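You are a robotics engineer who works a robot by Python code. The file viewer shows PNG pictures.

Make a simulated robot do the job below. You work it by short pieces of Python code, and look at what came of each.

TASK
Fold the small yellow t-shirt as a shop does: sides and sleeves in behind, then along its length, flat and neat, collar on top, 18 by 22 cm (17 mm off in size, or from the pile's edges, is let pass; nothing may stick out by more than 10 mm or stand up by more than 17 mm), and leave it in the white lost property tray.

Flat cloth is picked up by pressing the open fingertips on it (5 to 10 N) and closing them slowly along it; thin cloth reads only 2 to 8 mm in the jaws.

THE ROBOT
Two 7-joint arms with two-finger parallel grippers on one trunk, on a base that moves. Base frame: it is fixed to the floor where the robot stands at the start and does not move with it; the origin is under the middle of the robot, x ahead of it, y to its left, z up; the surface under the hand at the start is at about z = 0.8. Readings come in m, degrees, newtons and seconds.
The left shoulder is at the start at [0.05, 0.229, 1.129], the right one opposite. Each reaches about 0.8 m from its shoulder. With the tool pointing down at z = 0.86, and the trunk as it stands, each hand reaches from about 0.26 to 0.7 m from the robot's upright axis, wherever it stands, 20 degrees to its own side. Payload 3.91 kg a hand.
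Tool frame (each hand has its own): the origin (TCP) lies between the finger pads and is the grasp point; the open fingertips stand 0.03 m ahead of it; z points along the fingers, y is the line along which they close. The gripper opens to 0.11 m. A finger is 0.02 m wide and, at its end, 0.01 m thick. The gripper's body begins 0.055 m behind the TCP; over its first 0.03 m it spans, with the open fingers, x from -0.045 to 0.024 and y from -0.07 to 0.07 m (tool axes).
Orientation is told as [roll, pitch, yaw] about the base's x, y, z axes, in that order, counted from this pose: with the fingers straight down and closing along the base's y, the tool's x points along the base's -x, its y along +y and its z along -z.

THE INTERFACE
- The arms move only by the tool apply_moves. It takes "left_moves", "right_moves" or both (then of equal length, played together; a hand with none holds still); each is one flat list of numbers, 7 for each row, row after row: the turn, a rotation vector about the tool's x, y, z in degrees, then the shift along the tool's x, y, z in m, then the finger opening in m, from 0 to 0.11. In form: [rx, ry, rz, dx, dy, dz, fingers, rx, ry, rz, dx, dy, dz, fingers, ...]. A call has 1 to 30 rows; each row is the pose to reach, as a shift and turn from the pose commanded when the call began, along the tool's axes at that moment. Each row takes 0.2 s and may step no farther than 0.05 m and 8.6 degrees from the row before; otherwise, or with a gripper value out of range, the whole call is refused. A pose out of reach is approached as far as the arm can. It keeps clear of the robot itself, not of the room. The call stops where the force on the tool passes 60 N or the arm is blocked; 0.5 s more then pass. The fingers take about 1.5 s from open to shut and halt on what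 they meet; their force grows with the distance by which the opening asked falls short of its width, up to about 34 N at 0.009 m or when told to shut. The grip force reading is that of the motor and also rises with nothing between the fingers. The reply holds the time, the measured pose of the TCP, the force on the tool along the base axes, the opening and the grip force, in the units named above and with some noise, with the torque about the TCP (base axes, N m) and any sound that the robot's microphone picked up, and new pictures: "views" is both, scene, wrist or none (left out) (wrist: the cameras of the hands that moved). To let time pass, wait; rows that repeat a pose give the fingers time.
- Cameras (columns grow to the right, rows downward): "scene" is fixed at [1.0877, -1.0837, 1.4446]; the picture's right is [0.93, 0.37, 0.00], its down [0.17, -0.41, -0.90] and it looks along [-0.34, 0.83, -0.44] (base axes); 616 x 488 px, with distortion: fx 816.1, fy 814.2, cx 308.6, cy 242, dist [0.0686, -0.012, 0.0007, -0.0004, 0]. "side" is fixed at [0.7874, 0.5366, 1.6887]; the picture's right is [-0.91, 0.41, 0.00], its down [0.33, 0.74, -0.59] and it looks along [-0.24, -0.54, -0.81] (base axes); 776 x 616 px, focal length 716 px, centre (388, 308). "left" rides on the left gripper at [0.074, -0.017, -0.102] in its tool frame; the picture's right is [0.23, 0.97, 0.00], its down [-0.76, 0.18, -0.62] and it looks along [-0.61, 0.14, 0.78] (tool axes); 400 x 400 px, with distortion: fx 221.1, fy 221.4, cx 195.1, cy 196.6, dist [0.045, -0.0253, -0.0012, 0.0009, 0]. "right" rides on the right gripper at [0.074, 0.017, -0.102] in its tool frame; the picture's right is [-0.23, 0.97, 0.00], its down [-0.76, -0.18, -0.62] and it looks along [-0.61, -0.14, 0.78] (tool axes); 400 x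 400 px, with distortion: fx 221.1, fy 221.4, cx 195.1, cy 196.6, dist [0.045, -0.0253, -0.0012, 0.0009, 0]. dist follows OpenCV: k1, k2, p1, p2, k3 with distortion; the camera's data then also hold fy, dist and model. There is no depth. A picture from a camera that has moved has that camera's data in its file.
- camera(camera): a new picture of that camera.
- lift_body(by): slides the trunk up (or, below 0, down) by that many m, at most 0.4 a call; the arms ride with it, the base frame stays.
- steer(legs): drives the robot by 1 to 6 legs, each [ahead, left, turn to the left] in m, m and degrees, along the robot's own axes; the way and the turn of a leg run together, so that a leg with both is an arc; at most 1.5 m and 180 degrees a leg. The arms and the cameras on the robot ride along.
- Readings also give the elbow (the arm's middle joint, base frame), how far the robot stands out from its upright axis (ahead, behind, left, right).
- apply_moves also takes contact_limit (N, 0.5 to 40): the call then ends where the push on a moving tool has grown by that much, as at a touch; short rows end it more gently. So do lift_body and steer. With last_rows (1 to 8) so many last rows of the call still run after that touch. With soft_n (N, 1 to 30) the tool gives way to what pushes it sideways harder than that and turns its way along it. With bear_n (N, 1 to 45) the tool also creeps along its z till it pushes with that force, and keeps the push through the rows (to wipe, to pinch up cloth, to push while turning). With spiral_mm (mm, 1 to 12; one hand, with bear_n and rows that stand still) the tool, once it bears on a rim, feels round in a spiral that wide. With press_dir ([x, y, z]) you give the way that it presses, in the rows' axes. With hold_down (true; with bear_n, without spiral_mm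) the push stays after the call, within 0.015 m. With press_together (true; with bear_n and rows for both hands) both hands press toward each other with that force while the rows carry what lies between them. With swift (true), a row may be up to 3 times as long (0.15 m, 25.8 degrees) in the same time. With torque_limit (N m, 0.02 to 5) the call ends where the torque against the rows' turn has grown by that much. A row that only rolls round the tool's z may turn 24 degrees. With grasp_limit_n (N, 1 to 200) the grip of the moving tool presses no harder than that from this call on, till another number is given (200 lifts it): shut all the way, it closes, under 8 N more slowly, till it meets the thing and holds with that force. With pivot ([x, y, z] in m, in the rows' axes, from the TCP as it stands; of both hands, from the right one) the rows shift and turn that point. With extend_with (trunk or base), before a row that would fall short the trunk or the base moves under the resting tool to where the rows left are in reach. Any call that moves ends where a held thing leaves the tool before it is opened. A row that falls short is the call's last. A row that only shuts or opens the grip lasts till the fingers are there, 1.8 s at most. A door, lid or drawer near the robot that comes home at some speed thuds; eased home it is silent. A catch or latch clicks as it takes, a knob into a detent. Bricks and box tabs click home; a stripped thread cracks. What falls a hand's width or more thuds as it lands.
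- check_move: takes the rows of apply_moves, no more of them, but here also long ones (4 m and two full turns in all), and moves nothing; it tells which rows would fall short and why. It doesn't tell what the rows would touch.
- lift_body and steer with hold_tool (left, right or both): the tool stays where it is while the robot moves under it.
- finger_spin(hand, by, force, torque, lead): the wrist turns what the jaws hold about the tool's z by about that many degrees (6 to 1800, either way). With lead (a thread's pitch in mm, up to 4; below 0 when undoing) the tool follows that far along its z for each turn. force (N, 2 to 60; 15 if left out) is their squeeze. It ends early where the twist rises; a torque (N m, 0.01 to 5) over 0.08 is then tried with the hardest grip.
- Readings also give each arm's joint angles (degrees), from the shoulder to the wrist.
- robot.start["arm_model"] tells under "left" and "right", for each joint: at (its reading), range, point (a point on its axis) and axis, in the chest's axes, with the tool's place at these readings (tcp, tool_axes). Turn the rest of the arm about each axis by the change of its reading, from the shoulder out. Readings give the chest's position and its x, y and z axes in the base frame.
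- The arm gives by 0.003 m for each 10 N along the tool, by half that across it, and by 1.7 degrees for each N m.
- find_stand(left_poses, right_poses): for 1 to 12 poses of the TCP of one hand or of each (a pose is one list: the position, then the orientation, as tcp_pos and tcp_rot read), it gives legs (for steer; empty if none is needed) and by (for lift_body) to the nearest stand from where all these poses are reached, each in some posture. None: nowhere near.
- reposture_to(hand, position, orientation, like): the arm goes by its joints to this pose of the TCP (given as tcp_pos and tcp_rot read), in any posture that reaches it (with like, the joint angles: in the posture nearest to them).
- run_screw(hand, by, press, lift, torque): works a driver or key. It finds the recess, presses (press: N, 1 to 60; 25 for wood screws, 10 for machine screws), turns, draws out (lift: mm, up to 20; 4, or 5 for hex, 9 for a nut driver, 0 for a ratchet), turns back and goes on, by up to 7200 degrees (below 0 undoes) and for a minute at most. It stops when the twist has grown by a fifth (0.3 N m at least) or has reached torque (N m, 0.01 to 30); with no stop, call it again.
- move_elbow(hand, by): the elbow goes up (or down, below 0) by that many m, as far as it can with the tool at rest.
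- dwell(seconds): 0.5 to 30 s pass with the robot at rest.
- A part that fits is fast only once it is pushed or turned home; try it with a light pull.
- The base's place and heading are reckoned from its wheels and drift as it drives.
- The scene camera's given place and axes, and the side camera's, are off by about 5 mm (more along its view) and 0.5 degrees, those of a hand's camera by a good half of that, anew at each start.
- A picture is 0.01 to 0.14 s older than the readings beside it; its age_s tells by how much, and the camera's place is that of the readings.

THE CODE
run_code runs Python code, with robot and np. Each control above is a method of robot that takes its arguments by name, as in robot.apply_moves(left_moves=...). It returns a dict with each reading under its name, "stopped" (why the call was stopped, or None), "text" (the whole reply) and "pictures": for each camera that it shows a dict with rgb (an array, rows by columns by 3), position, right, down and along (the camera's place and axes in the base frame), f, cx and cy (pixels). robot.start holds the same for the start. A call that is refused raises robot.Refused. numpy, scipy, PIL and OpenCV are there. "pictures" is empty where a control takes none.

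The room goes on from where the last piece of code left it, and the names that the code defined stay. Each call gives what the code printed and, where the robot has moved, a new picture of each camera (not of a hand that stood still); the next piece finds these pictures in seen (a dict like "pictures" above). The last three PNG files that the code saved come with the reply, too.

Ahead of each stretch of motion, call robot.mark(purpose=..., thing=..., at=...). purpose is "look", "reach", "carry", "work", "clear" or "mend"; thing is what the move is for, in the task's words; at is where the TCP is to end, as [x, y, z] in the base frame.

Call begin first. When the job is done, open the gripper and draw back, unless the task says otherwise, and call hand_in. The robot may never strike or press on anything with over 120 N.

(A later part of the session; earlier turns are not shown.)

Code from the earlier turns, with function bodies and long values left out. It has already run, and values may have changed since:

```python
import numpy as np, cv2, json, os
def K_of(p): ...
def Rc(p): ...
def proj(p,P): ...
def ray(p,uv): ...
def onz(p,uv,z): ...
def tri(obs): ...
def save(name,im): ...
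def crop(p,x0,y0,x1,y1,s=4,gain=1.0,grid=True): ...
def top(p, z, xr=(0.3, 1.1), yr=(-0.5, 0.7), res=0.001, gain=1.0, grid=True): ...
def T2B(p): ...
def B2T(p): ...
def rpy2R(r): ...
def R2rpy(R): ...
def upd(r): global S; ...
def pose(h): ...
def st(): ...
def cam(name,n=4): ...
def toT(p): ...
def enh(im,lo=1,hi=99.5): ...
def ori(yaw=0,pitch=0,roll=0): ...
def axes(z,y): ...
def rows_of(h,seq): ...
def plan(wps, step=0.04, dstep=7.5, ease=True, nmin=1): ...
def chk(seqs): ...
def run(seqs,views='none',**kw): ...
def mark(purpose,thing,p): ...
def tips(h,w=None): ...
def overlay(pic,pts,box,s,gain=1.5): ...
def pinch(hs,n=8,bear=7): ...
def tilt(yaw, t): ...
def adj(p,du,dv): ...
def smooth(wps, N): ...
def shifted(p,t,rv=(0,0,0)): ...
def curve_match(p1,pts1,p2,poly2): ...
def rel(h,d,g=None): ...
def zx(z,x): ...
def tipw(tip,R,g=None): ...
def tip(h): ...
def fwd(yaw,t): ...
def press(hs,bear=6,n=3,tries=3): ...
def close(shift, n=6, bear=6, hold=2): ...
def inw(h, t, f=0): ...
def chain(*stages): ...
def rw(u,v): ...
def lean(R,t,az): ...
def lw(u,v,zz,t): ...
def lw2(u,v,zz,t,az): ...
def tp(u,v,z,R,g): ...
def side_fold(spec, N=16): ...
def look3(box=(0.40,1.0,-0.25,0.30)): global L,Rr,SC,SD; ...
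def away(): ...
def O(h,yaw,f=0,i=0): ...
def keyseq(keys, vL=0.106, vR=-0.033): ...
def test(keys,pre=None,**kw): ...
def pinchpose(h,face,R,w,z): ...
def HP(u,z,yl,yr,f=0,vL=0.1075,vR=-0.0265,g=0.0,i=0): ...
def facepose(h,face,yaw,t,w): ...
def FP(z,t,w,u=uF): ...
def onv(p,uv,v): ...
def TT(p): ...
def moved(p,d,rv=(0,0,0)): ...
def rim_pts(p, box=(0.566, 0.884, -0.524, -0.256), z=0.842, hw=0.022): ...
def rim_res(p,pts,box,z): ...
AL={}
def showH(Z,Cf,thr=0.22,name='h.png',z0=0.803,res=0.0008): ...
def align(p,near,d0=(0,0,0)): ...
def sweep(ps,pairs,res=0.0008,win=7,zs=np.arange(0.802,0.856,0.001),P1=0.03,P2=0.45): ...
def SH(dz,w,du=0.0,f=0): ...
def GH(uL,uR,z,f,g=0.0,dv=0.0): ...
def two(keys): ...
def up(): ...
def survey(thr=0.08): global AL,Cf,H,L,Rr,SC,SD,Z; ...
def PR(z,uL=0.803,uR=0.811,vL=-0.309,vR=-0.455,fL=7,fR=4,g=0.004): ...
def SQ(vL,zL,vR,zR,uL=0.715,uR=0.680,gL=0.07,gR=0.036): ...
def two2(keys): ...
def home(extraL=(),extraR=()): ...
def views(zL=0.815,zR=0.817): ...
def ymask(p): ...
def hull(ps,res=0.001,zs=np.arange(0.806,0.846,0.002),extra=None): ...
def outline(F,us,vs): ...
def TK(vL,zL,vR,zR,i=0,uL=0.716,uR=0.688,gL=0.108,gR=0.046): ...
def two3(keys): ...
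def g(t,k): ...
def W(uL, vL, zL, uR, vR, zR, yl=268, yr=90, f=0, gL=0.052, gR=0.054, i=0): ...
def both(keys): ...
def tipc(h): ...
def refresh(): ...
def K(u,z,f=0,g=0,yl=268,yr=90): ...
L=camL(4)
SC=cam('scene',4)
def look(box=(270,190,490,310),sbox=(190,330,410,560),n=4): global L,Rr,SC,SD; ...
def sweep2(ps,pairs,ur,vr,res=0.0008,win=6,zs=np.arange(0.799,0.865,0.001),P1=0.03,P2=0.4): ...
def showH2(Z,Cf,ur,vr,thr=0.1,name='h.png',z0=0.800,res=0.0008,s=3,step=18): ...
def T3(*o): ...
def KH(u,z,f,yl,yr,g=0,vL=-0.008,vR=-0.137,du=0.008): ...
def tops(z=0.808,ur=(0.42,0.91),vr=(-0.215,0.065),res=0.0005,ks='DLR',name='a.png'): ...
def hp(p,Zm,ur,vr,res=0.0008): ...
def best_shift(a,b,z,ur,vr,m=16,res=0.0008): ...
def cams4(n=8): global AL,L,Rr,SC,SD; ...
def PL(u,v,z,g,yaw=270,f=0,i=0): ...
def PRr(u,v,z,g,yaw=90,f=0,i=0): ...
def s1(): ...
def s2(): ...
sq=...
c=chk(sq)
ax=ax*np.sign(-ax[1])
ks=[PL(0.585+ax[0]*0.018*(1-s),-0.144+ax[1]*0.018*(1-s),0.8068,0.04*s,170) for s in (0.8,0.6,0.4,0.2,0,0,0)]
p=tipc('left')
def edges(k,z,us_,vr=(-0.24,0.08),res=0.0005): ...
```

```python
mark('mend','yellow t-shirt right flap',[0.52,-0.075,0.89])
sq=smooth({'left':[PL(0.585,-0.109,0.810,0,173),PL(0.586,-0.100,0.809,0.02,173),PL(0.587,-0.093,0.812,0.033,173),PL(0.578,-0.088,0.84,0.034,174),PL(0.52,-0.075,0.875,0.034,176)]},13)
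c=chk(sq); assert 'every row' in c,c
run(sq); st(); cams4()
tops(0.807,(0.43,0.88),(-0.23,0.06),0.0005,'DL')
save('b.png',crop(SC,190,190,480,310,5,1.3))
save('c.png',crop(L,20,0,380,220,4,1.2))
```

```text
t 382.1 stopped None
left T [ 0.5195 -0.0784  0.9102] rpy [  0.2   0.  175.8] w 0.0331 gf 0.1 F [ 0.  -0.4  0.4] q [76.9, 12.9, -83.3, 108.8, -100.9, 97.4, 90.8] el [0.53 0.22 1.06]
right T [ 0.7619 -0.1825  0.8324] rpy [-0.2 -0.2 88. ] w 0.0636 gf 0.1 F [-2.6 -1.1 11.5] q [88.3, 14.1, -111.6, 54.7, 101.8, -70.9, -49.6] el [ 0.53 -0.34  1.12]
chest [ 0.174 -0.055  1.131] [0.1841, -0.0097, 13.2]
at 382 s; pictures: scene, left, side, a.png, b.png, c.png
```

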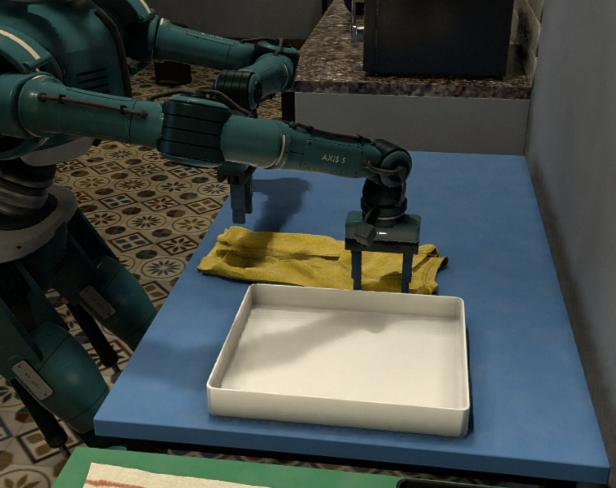

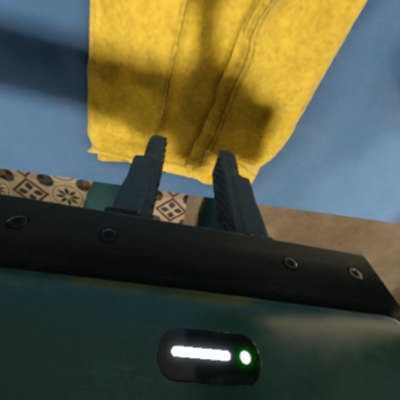

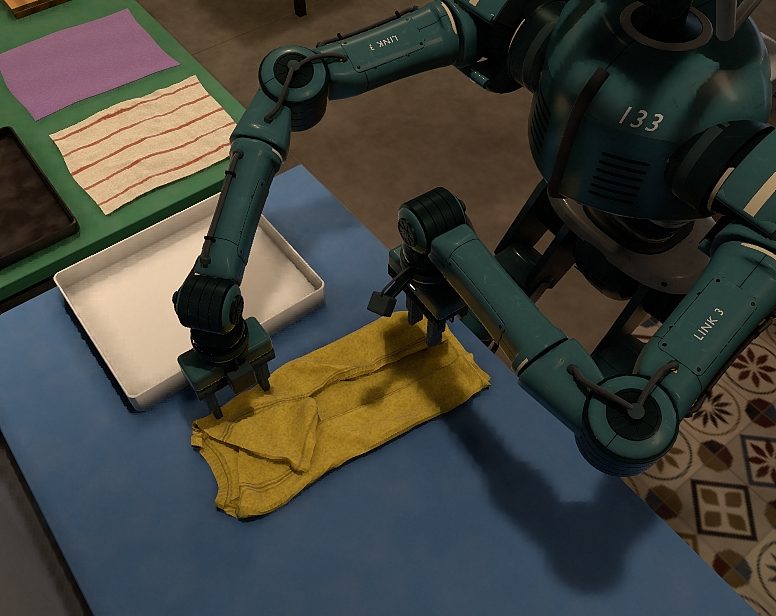

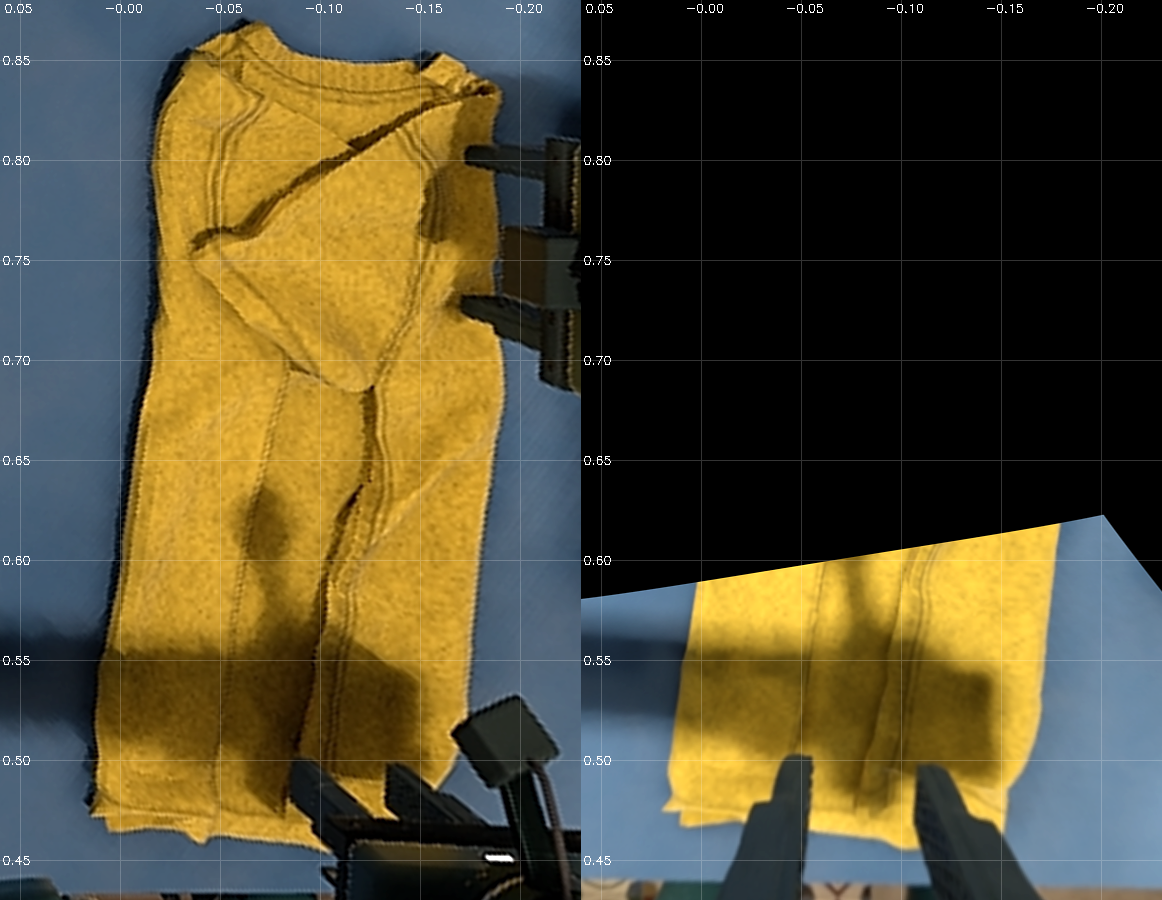

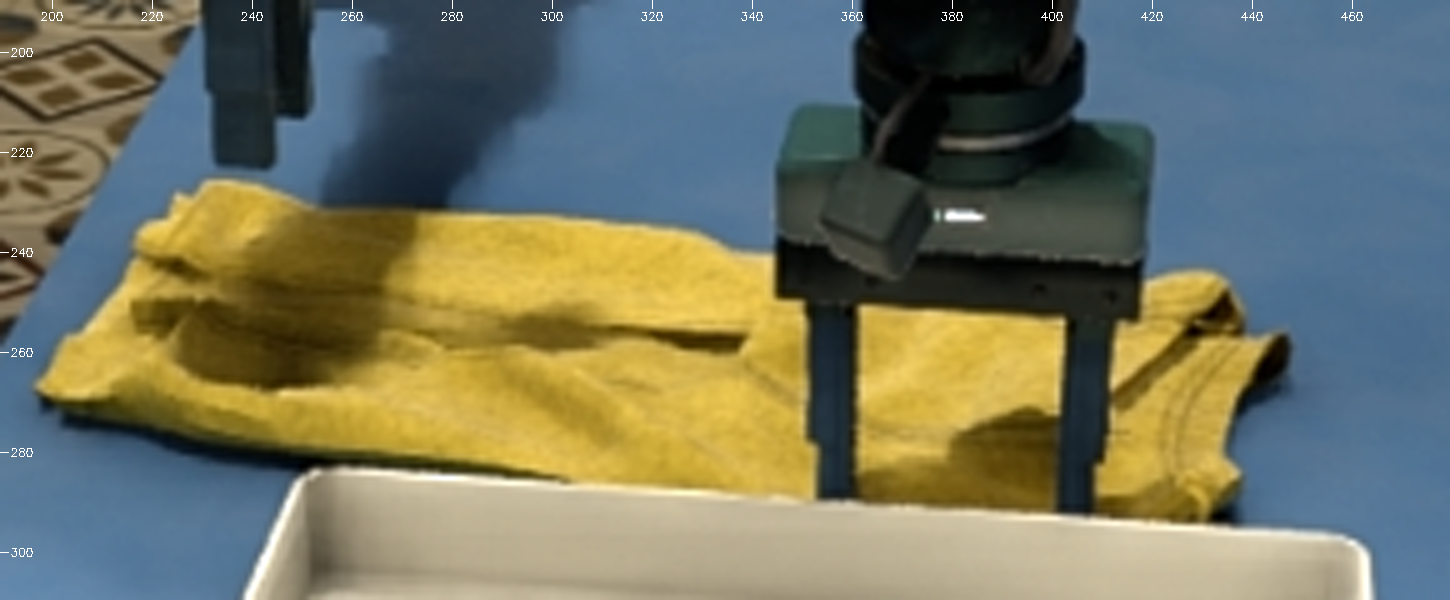

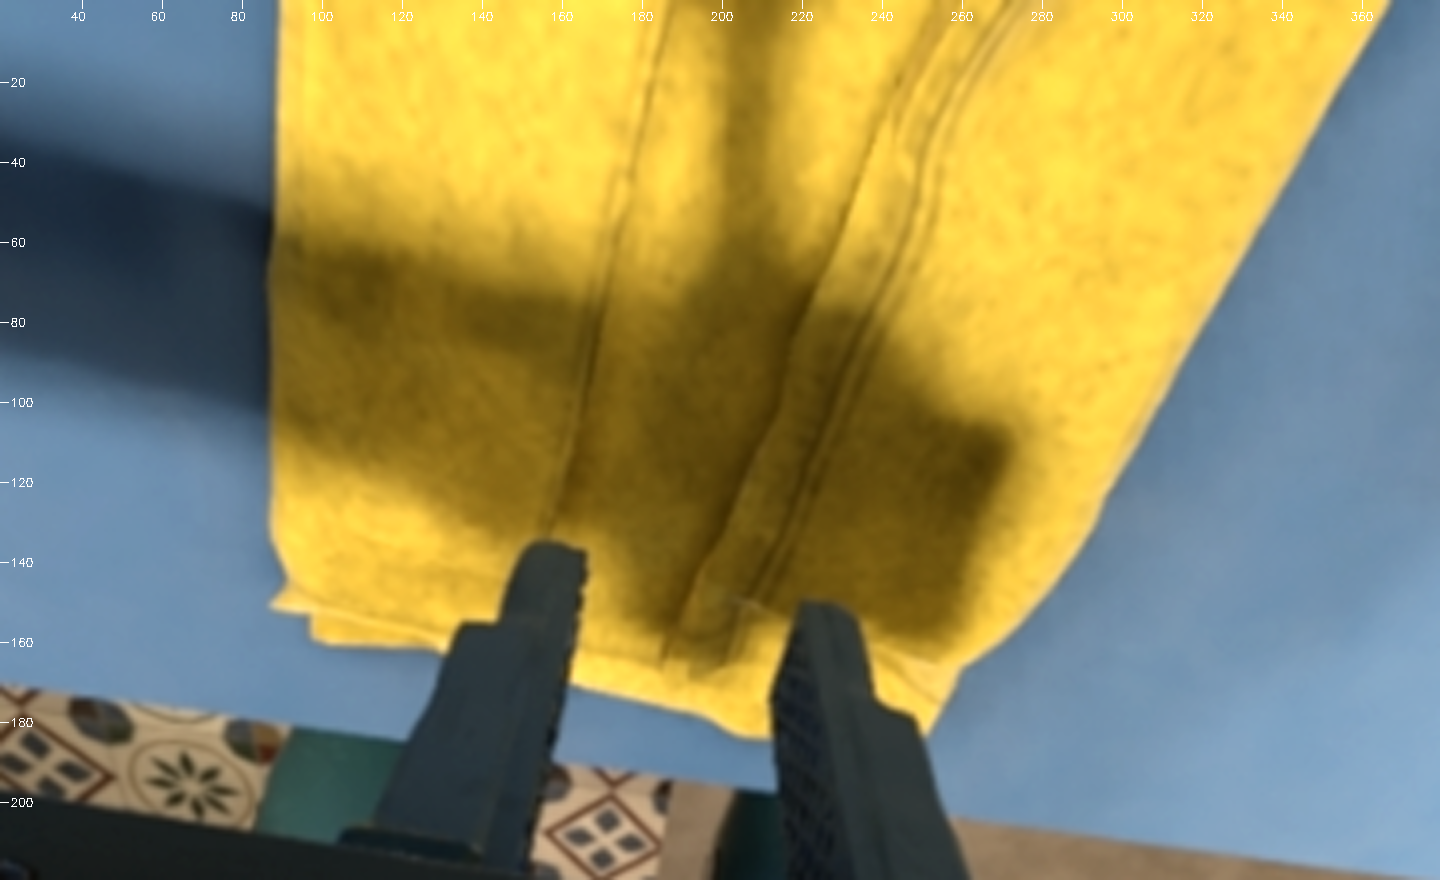

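```python
mark('mend','yellow t-shirt right fold',[0.46,-0.13,0.835])
g=0.024
st1=smooth({'left':[PL(0.56,-0.125,0.85,g,174,6),PL(0.583,-0.150,0.822,g,173,10),PL(0.583,-0.151,0.8065,g,173,10)]},9)
stroke={'left':[PL(0.583-0.125*s,-0.151+0.019*s,0.8055,g,173,10) for s in np.linspace(0,1,15)[1:]]}
c=chk(chain(lambda:st1,lambda:stroke)); print(c); assert 'every row' in c,c
run(st1); press(['left'],3,2); st()
z0=tipc('left')[2]-0.0055; print(z0)
stroke={'left':[PL(0.583-0.125*s,-0.151+0.019*s,z0,g,173,10) for s in np.linspace(0,1,15)[1:]]}
run({'left':stroke['left'][:5]},bear_n=3); st(); look((190,170,400,300),(250,280,520,480))
```

```text
every row is in reach
press {'left': (np.float64(0.8403), array([-0.4, -0.3,  2.7]))}
t 385.1 stopped None
left T [ 0.5778 -0.1545  0.8403] rpy [ -1.1  10.1 173. ] w 0.023 gf 0.0 F [-0.4 -0.3  2.7] q [74.2, -1.0, -92.4, 87.4, -115.8, 87.2, 83.3] el [0.52 0.15 1.05]
right T [ 0.7619 -0.1825  0.8324] rpy [-0.2 -0.2 88. ] w 0.0636 gf 0.0 F [-2.7 -1.2 11.3] q [88.2, 14.1, -111.7, 54.7, 101.8, -70.9, -49.6] el [ 0.53 -0.34  1.12]
chest [ 0.174 -0.055  1.131] [0.1841, -0.0097, 13.2]
0.8052703475608352
t 386.7 stopped None
left T [ 0.5354 -0.1479  0.8394] rpy [ -1.2  10.4 172.7] w 0.023 gf 0.4 F [ 4.3 -1.5  6.3] q [73.1, 0.2, -93.7, 96.6, -117.5, 89.7, 90.8] el [0.52 0.15 1.04]
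right T [ 0.7614 -0.1822  0.8324] rpy [-0.1 -0.2 88. ] w 0.064 gf 0.5 F [-3.8 -0.8 12. ] q [88.2, 14.1, -111.6, 54.8, 101.9, -70.9, -49.5] el [ 0.53 -0.34  1.12]
chest [ 0.174 -0.055  1.131] [0.1841, -0.0097, 13.2]
at 387 s; pictures: scene, left, side, a.png, b.png
```

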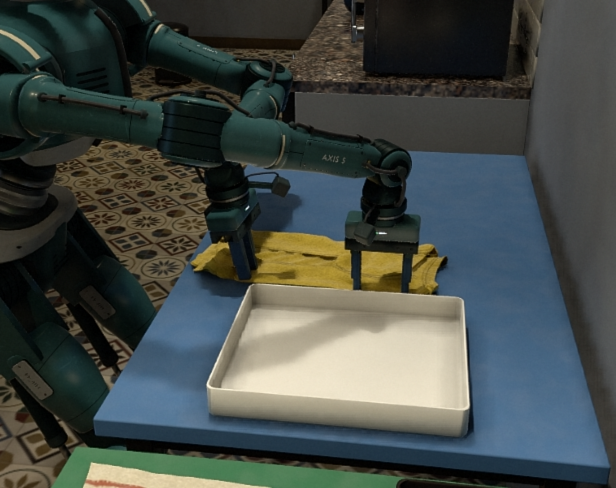

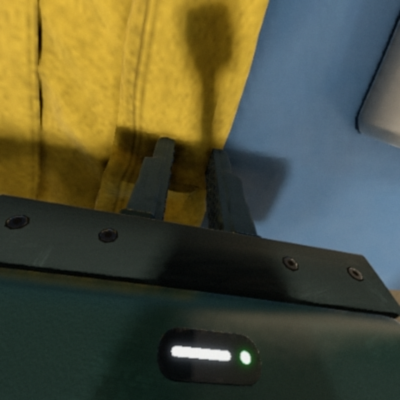

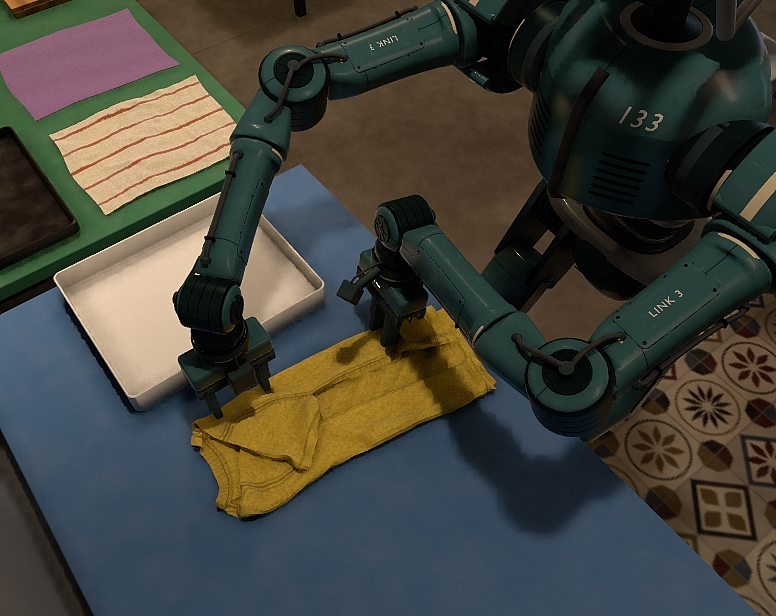

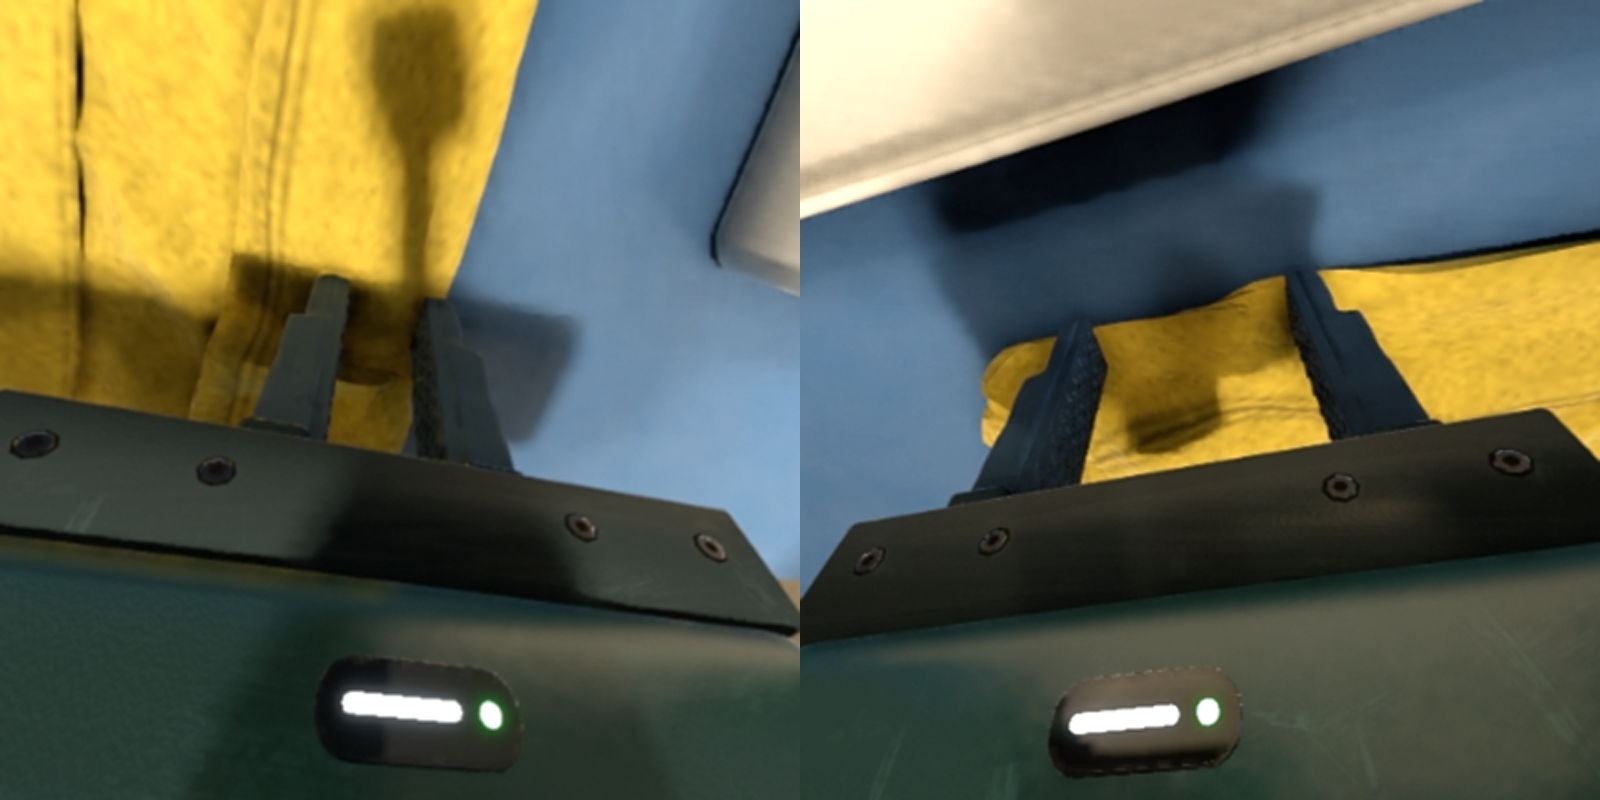

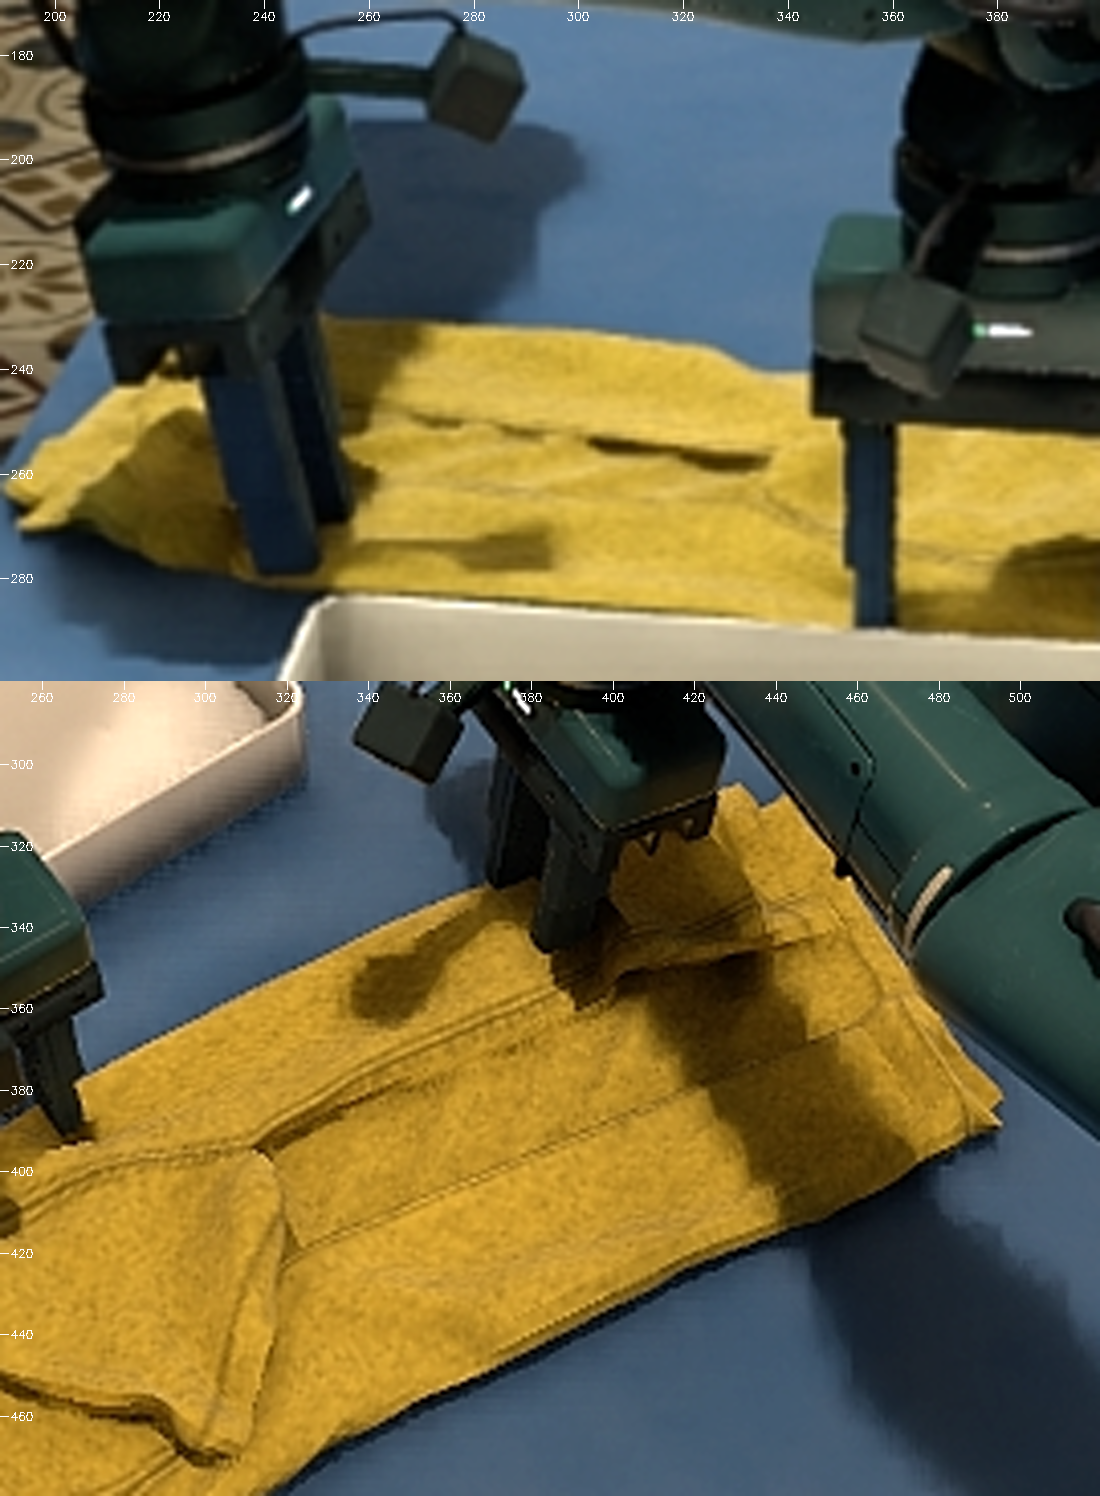

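```python
p=tipc('left'); print(p)
stroke={'left':[PL(p[0]-(p[0]-0.44)*s,-0.1445+0.018*s,0.8048,g,173,10) for s in np.linspace(0,1,13)[1:]]}
up={'left':[PL(0.437,-0.123,0.815,g,173,10),PL(0.445,-0.112,0.835,g,173,9),PL(0.47,-0.095,0.858,g,174,9),PL(0.495,-0.075,0.868,g,174,8),PL(0.505,-0.068,0.87,g,174,8)]}
c=chk(chain(lambda:stroke,lambda:up)); print(c); assert 'every row' in c,c
run(stroke,bear_n=2.5); st(); run(up); st(); cams4()
tops(0.806,(0.41,0.88),(-0.23,0.06),0.0005,'DL')
save('b.png',crop(SC,180,190,480,310,5,1.3))
save('c.png',crop(L,20,0,380,220,4,1.2))
```

```text
[ 0.5408314  -0.14793961  0.80989933]
every row is in reach
t 389.6 stopped None
left T [ 0.4369 -0.1303  0.8388] rpy [ -1.6  10.1 172.7] w 0.023 gf 0.9 F [ 8.1 -0.6  9.2] q [69.8, -0.6, -97.1, 113.5, -120.3, 96.7, 107.7] el [0.52 0.15 1.02]
right T [ 0.7611 -0.1816  0.8326] rpy [-0.1 -0.3 88. ] w 0.0644 gf 2.0 F [-5.  -0.4 12.1] q [88.2, 14.1, -111.6, 54.8, 101.9, -70.9, -49.5] el [ 0.53 -0.34  1.12]
chest [ 0.174 -0.055  1.131] [0.1841, -0.0097, 13.2]
off left [-0.0026  0.0009 -0.0037] 0.6
t 391.0 stopped None
left T [ 0.4982 -0.0706  0.9015] rpy [ -0.5   7.5 174.3] w 0.023 gf 0.0 F [ 0.1 -0.8  0.1] q [76.0, 13.8, -86.2, 117.8, -109.2, 98.1, 96.8] el [0.52 0.23 1.06]
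right T [ 0.7618 -0.1819  0.8323] rpy [-0.2 -0.3 88. ] w 0.0636 gf 0.1 F [-2.7  0.2 11.5] q [88.2, 14.1, -111.6, 54.8, 101.9, -70.9, -49.6] el [ 0.53 -0.34  1.12]
chest [ 0.174 -0.055  1.131] [0.1841, -0.0097, 13.2]
at 391 s; pictures: scene, left, side, a.png, b.png, c.png
```

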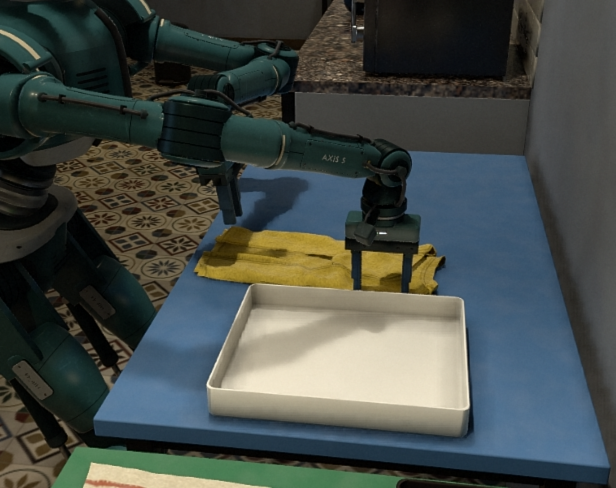

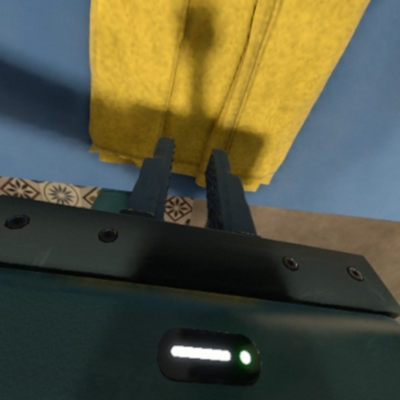

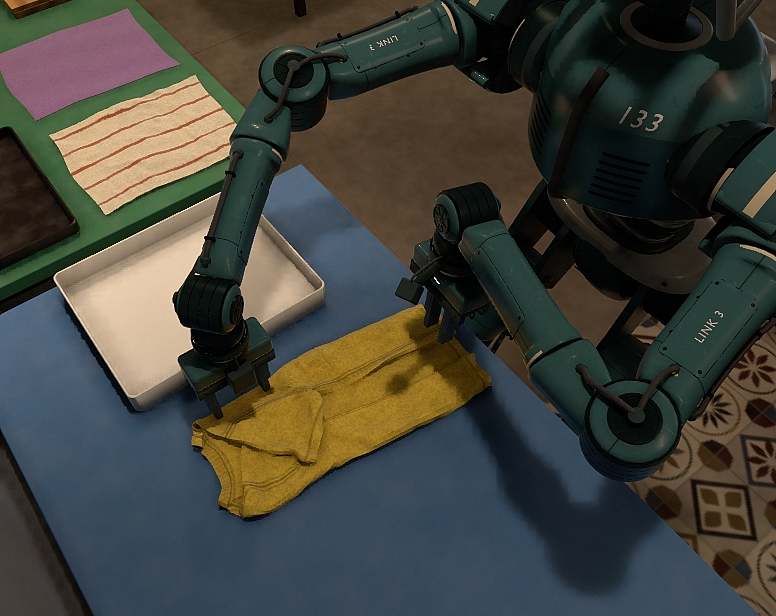

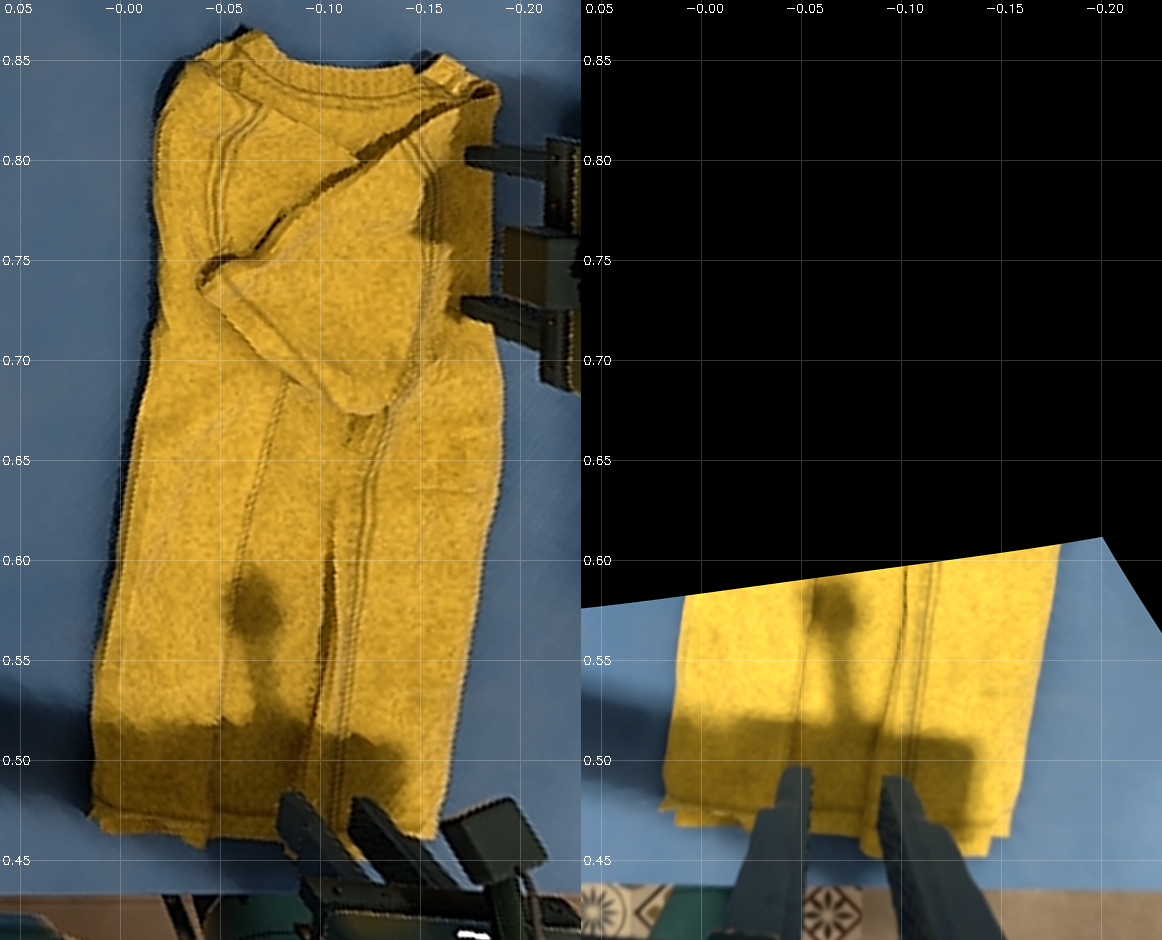

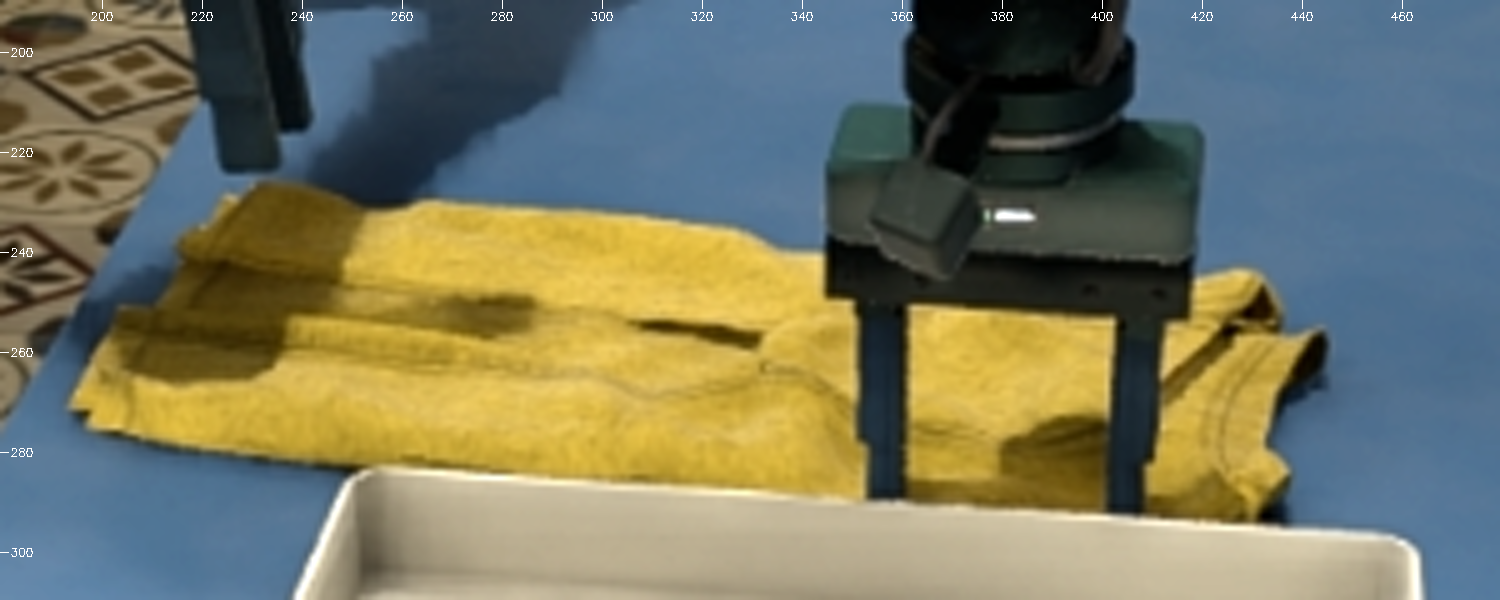

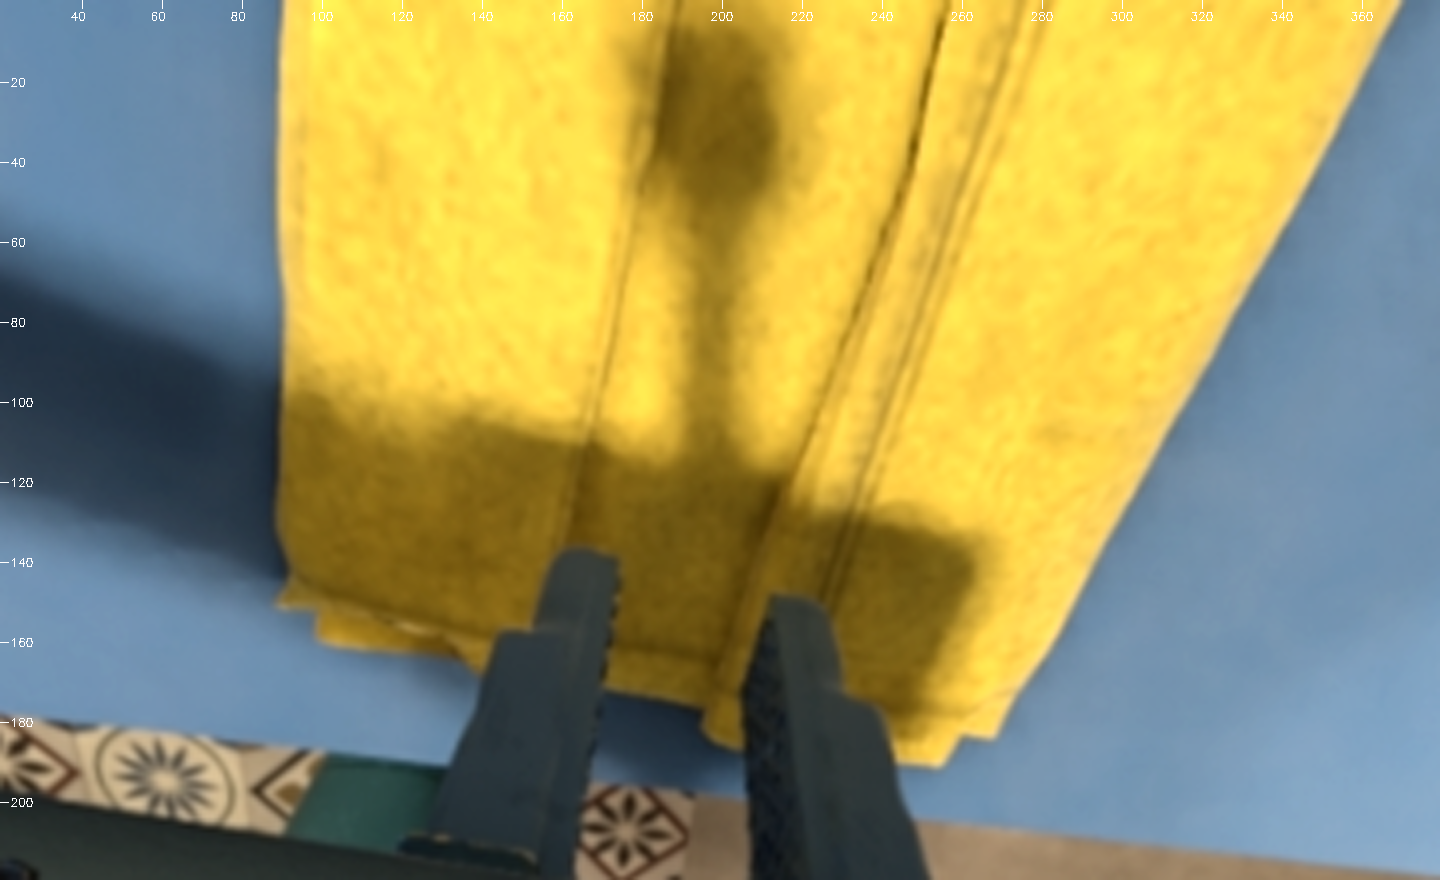

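```python
mark('mend','yellow t-shirt left fold',[0.45,-0.005,0.835])
sq=smooth({'right':[PRr(0.762,-0.18,0.83,0.064,88),PRr(0.761,-0.11,0.862,0.064,89,0,3),PRr(0.76,-0.027,0.84,0.064,89,0,7),PRr(0.76,-0.027,0.8065,0.064,89,0,7)],
           'left':[PL(0.515,-0.06,0.868,g,174,8),PL(0.555,-0.03,0.858,g,173,9),PL(0.583,-0.017,0.835,g,173,10),PL(0.583,-0.018,0.8075,g,173,10)]},14)
stroke={'left':[PL(0.583-0.135*s,-0.018+0.014*s,0.8056,g,173,10) for s in np.linspace(0,1,16)[1:]]}
c=chk(sq); print(c); assert 'every row' in c,c
c=chk(stroke); print(c); assert 'every row' in c,c
run(sq); press(['right'],12,3); st(); cams4(4)
tops(0.806,(0.41,0.88),(-0.23,0.06),0.0005,'DLR')
```

```text
every row is in reach
every row is in reach
press {'right': (np.float64(0.8328), array([-2.3,  0.4,  8. ]))}
t 394.3 stopped None
left T [ 0.577  -0.0218  0.8416] rpy [ -1.4   9.7 172.8] w 0.023 gf 0.0 F [ 0.3 -0.3  1. ] q [72.3, 23.4, -90.3, 108.8, -117.5, 87.9, 79.5] el [0.51 0.27 1.04]
right T [ 0.7604 -0.0303  0.8328] rpy [ 0.2 -6.9 89.1] w 0.0636 gf 0.1 F [-2.3  0.4  8. ] q [83.4, -8.2, -107.3, 32.4, 106.1, -71.5, -51.0] el [ 0.52 -0.22  1.09]
chest [ 0.174 -0.055  1.132] [0.184, -0.0097, 13.2]
at 394 s; pictures: scene, right, left, side, a.png
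```

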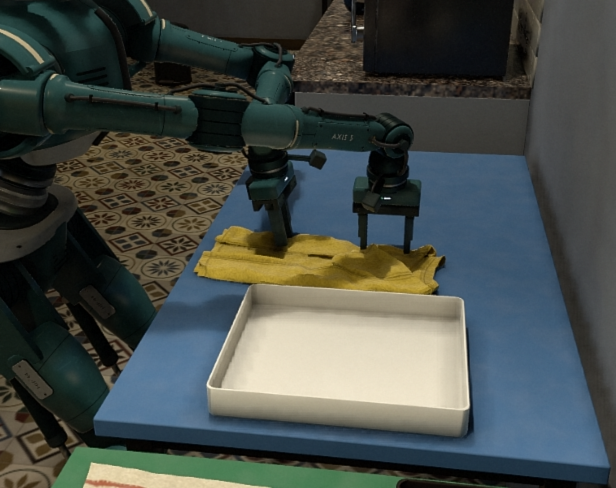

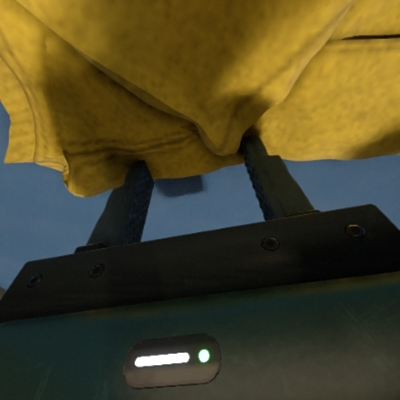

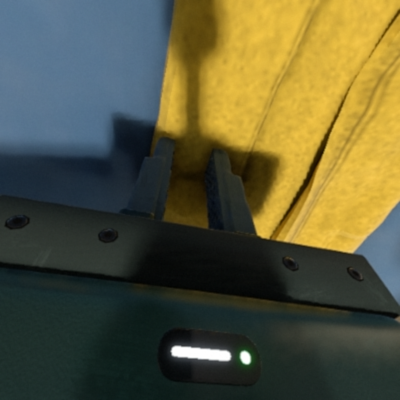

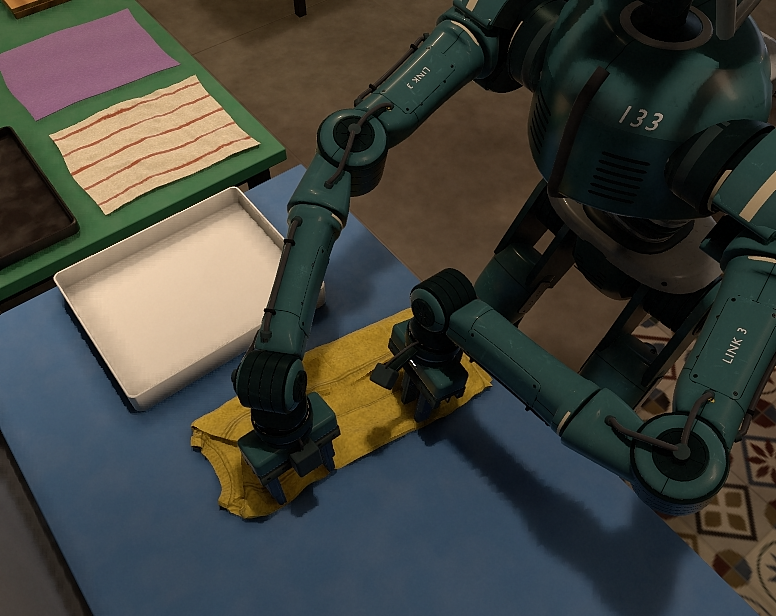

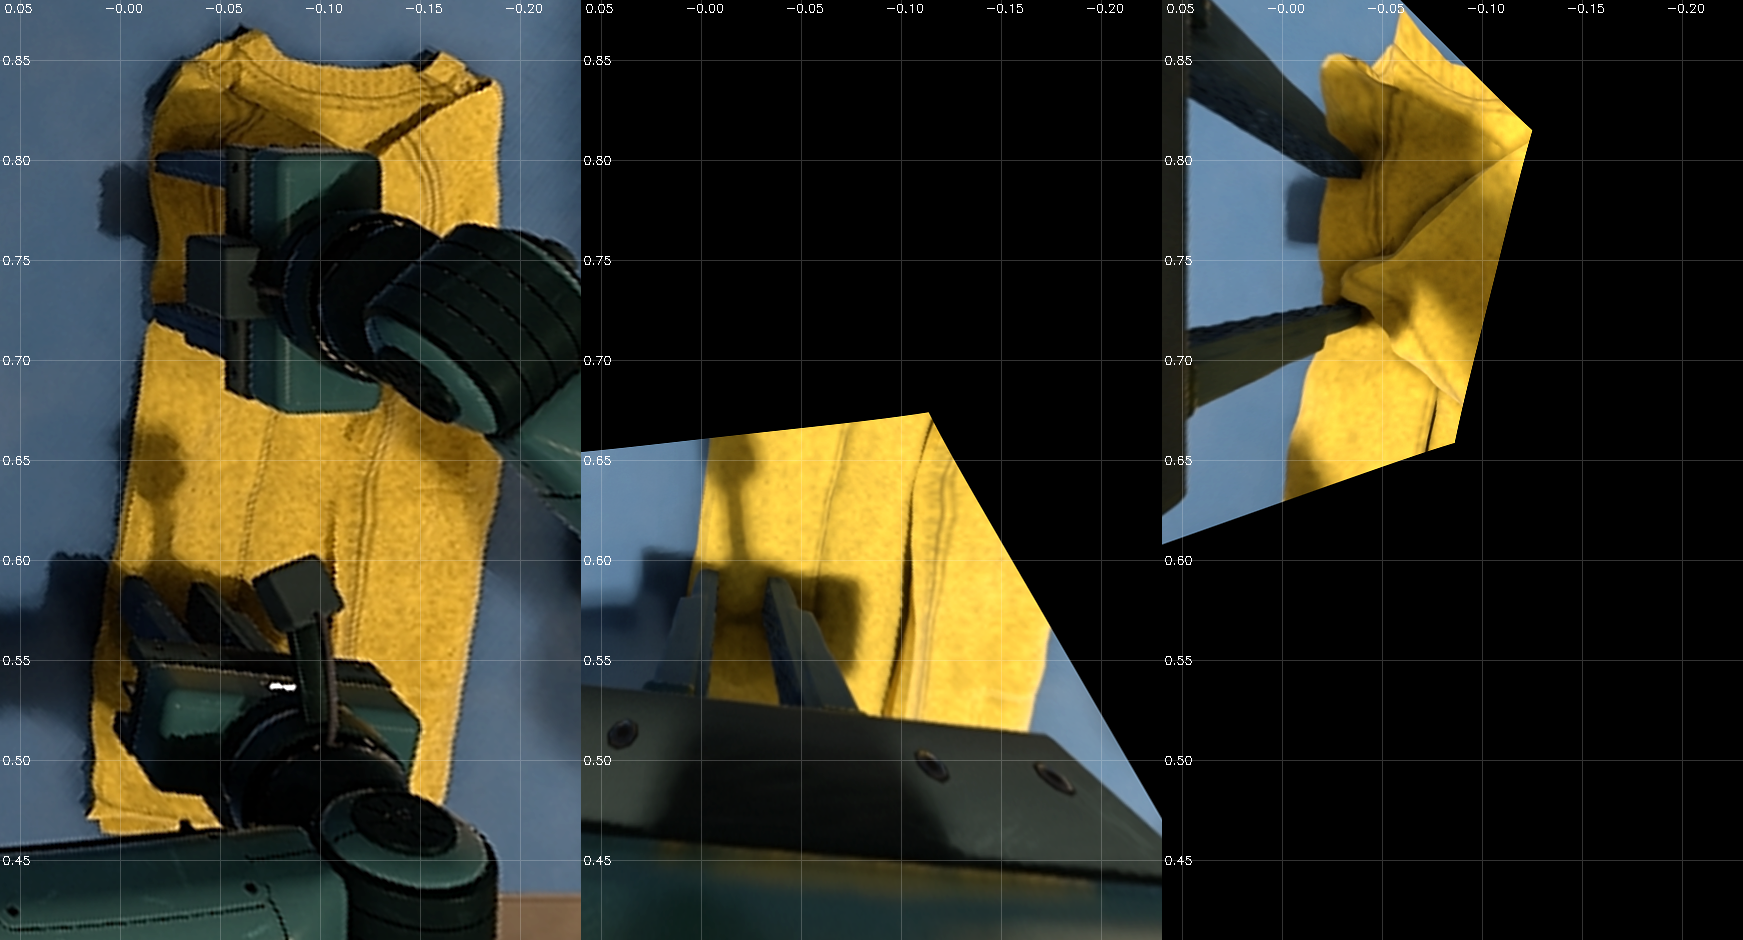

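```python
stroke={'left':[PL(0.583-0.137*s,-0.018+0.014*s,0.8066,g,173,10) for s in np.linspace(0,1,16)[1:]]}
run(stroke,bear_n=2.5); st()
mark('mend','yellow t-shirt hem',[0.49,-0.07,0.90])
sq=smooth({'left':[PL(0.443,-0.003,0.82,g,174,9),PL(0.46,0.0,0.86,0.03,190,4),PL(0.485,0.003,0.885,0.04,222,-4),PL(0.495,0.0,0.885,0.044,250,-8)],
           'right':[PRr(0.76,-0.03,0.828,0.064,89,0,7),PRr(0.73,-0.09,0.875,0.058,90,0,4),PRr(0.62,-0.16,0.895,0.05,95,-4),PRr(0.495,-0.15,0.885,0.044,97,-8)]},18)
c=chk(sq); print(c); assert 'every row' in c,c
run(sq); st(); cams4()
tops(0.806,(0.41,0.88),(-0.23,0.06),0.0005,'DLR')
save('b.png',crop(SC,180,190,480,310,5,1.3))
print(edges('D',0.806,np.arange(0.56,0.85,0.02),(-0.205,0.05)))
```

```text
t 397.8 stopped None
left T [ 0.4437 -0.0081  0.8388] rpy [ -1.3  10.3 173. ] w 0.023 gf 0.3 F [ 5.1 -1.1  7.1] q [66.1, 24.3, -95.3, 133.2, -126.0, 97.4, 101.6] el [0.49 0.28 1.01]
right T [ 0.7595 -0.0298  0.833 ] rpy [ 0.4 -6.9 89.1] w 0.064 gf 0.5 F [-3.9 -0.1  8.6] q [83.4, -8.2, -107.3, 32.5, 106.1, -71.6, -50.9] el [ 0.52 -0.22  1.09]
chest [ 0.174 -0.055  1.132] [0.1841, -0.0097, 13.2]
every row is in reach
off left [-0.0013  0.0003 -0.0039] 0.8
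off right [ 0.0002  0.0007 -0.0063] 0.3
t 402.2 stopped None
left T [ 0.4979 -0.0032  0.9163] rpy [  -8.2   -2.9 -110.1] w 0.0441 gf 0.1 F [ 0.1 -0.3  0.2] q [72.7, 26.5, -77.7, 117.9, -93.0, 101.0, 160.6] el [0.5  0.29 1.05]
right T [ 0.4994 -0.1493  0.9084] rpy [ 8.1 -0.7 97. ] w 0.0456 gf 0.0 F [-0.6  0.1 -0.2] q [104.0, 31.2, -112.0, 121.2, 101.4, -72.3, -13.0] el [ 0.49 -0.43  1.19]
chest [ 0.175 -0.055  1.132] [0.1841, -0.0097, 13.2]
[(0.56, 0.013, -0.169, 0.182), (0.58, 0.007, -0.171, 0.179), (0.6, 0.002, -0.173, 0.176), (0.62, -0.001, -0.177, 0.176), (0.64, -0.004, -0.179, 0.175), (0.66, -0.006, -0.18, 0.174), (0.68, -0.009, -0.182, 0.173), (0.7, -0.012, -0.182, 0.17), (0.72, -0.015, -0.181, 0.167), (0.74, -0.016, -0.184, 0.168), (0.76, -0.019, -0.184, 0.166), (0.78, -0.016, -0.186, 0.17), (0.8, -0.017, -0.188, 0.172), (0.82, -0.021, -0.187, 0.167), (0.84, -0.033, -0.095, 0.063)]
at 402 s; pictures: scene, right, left, side, a.png, b.png
```

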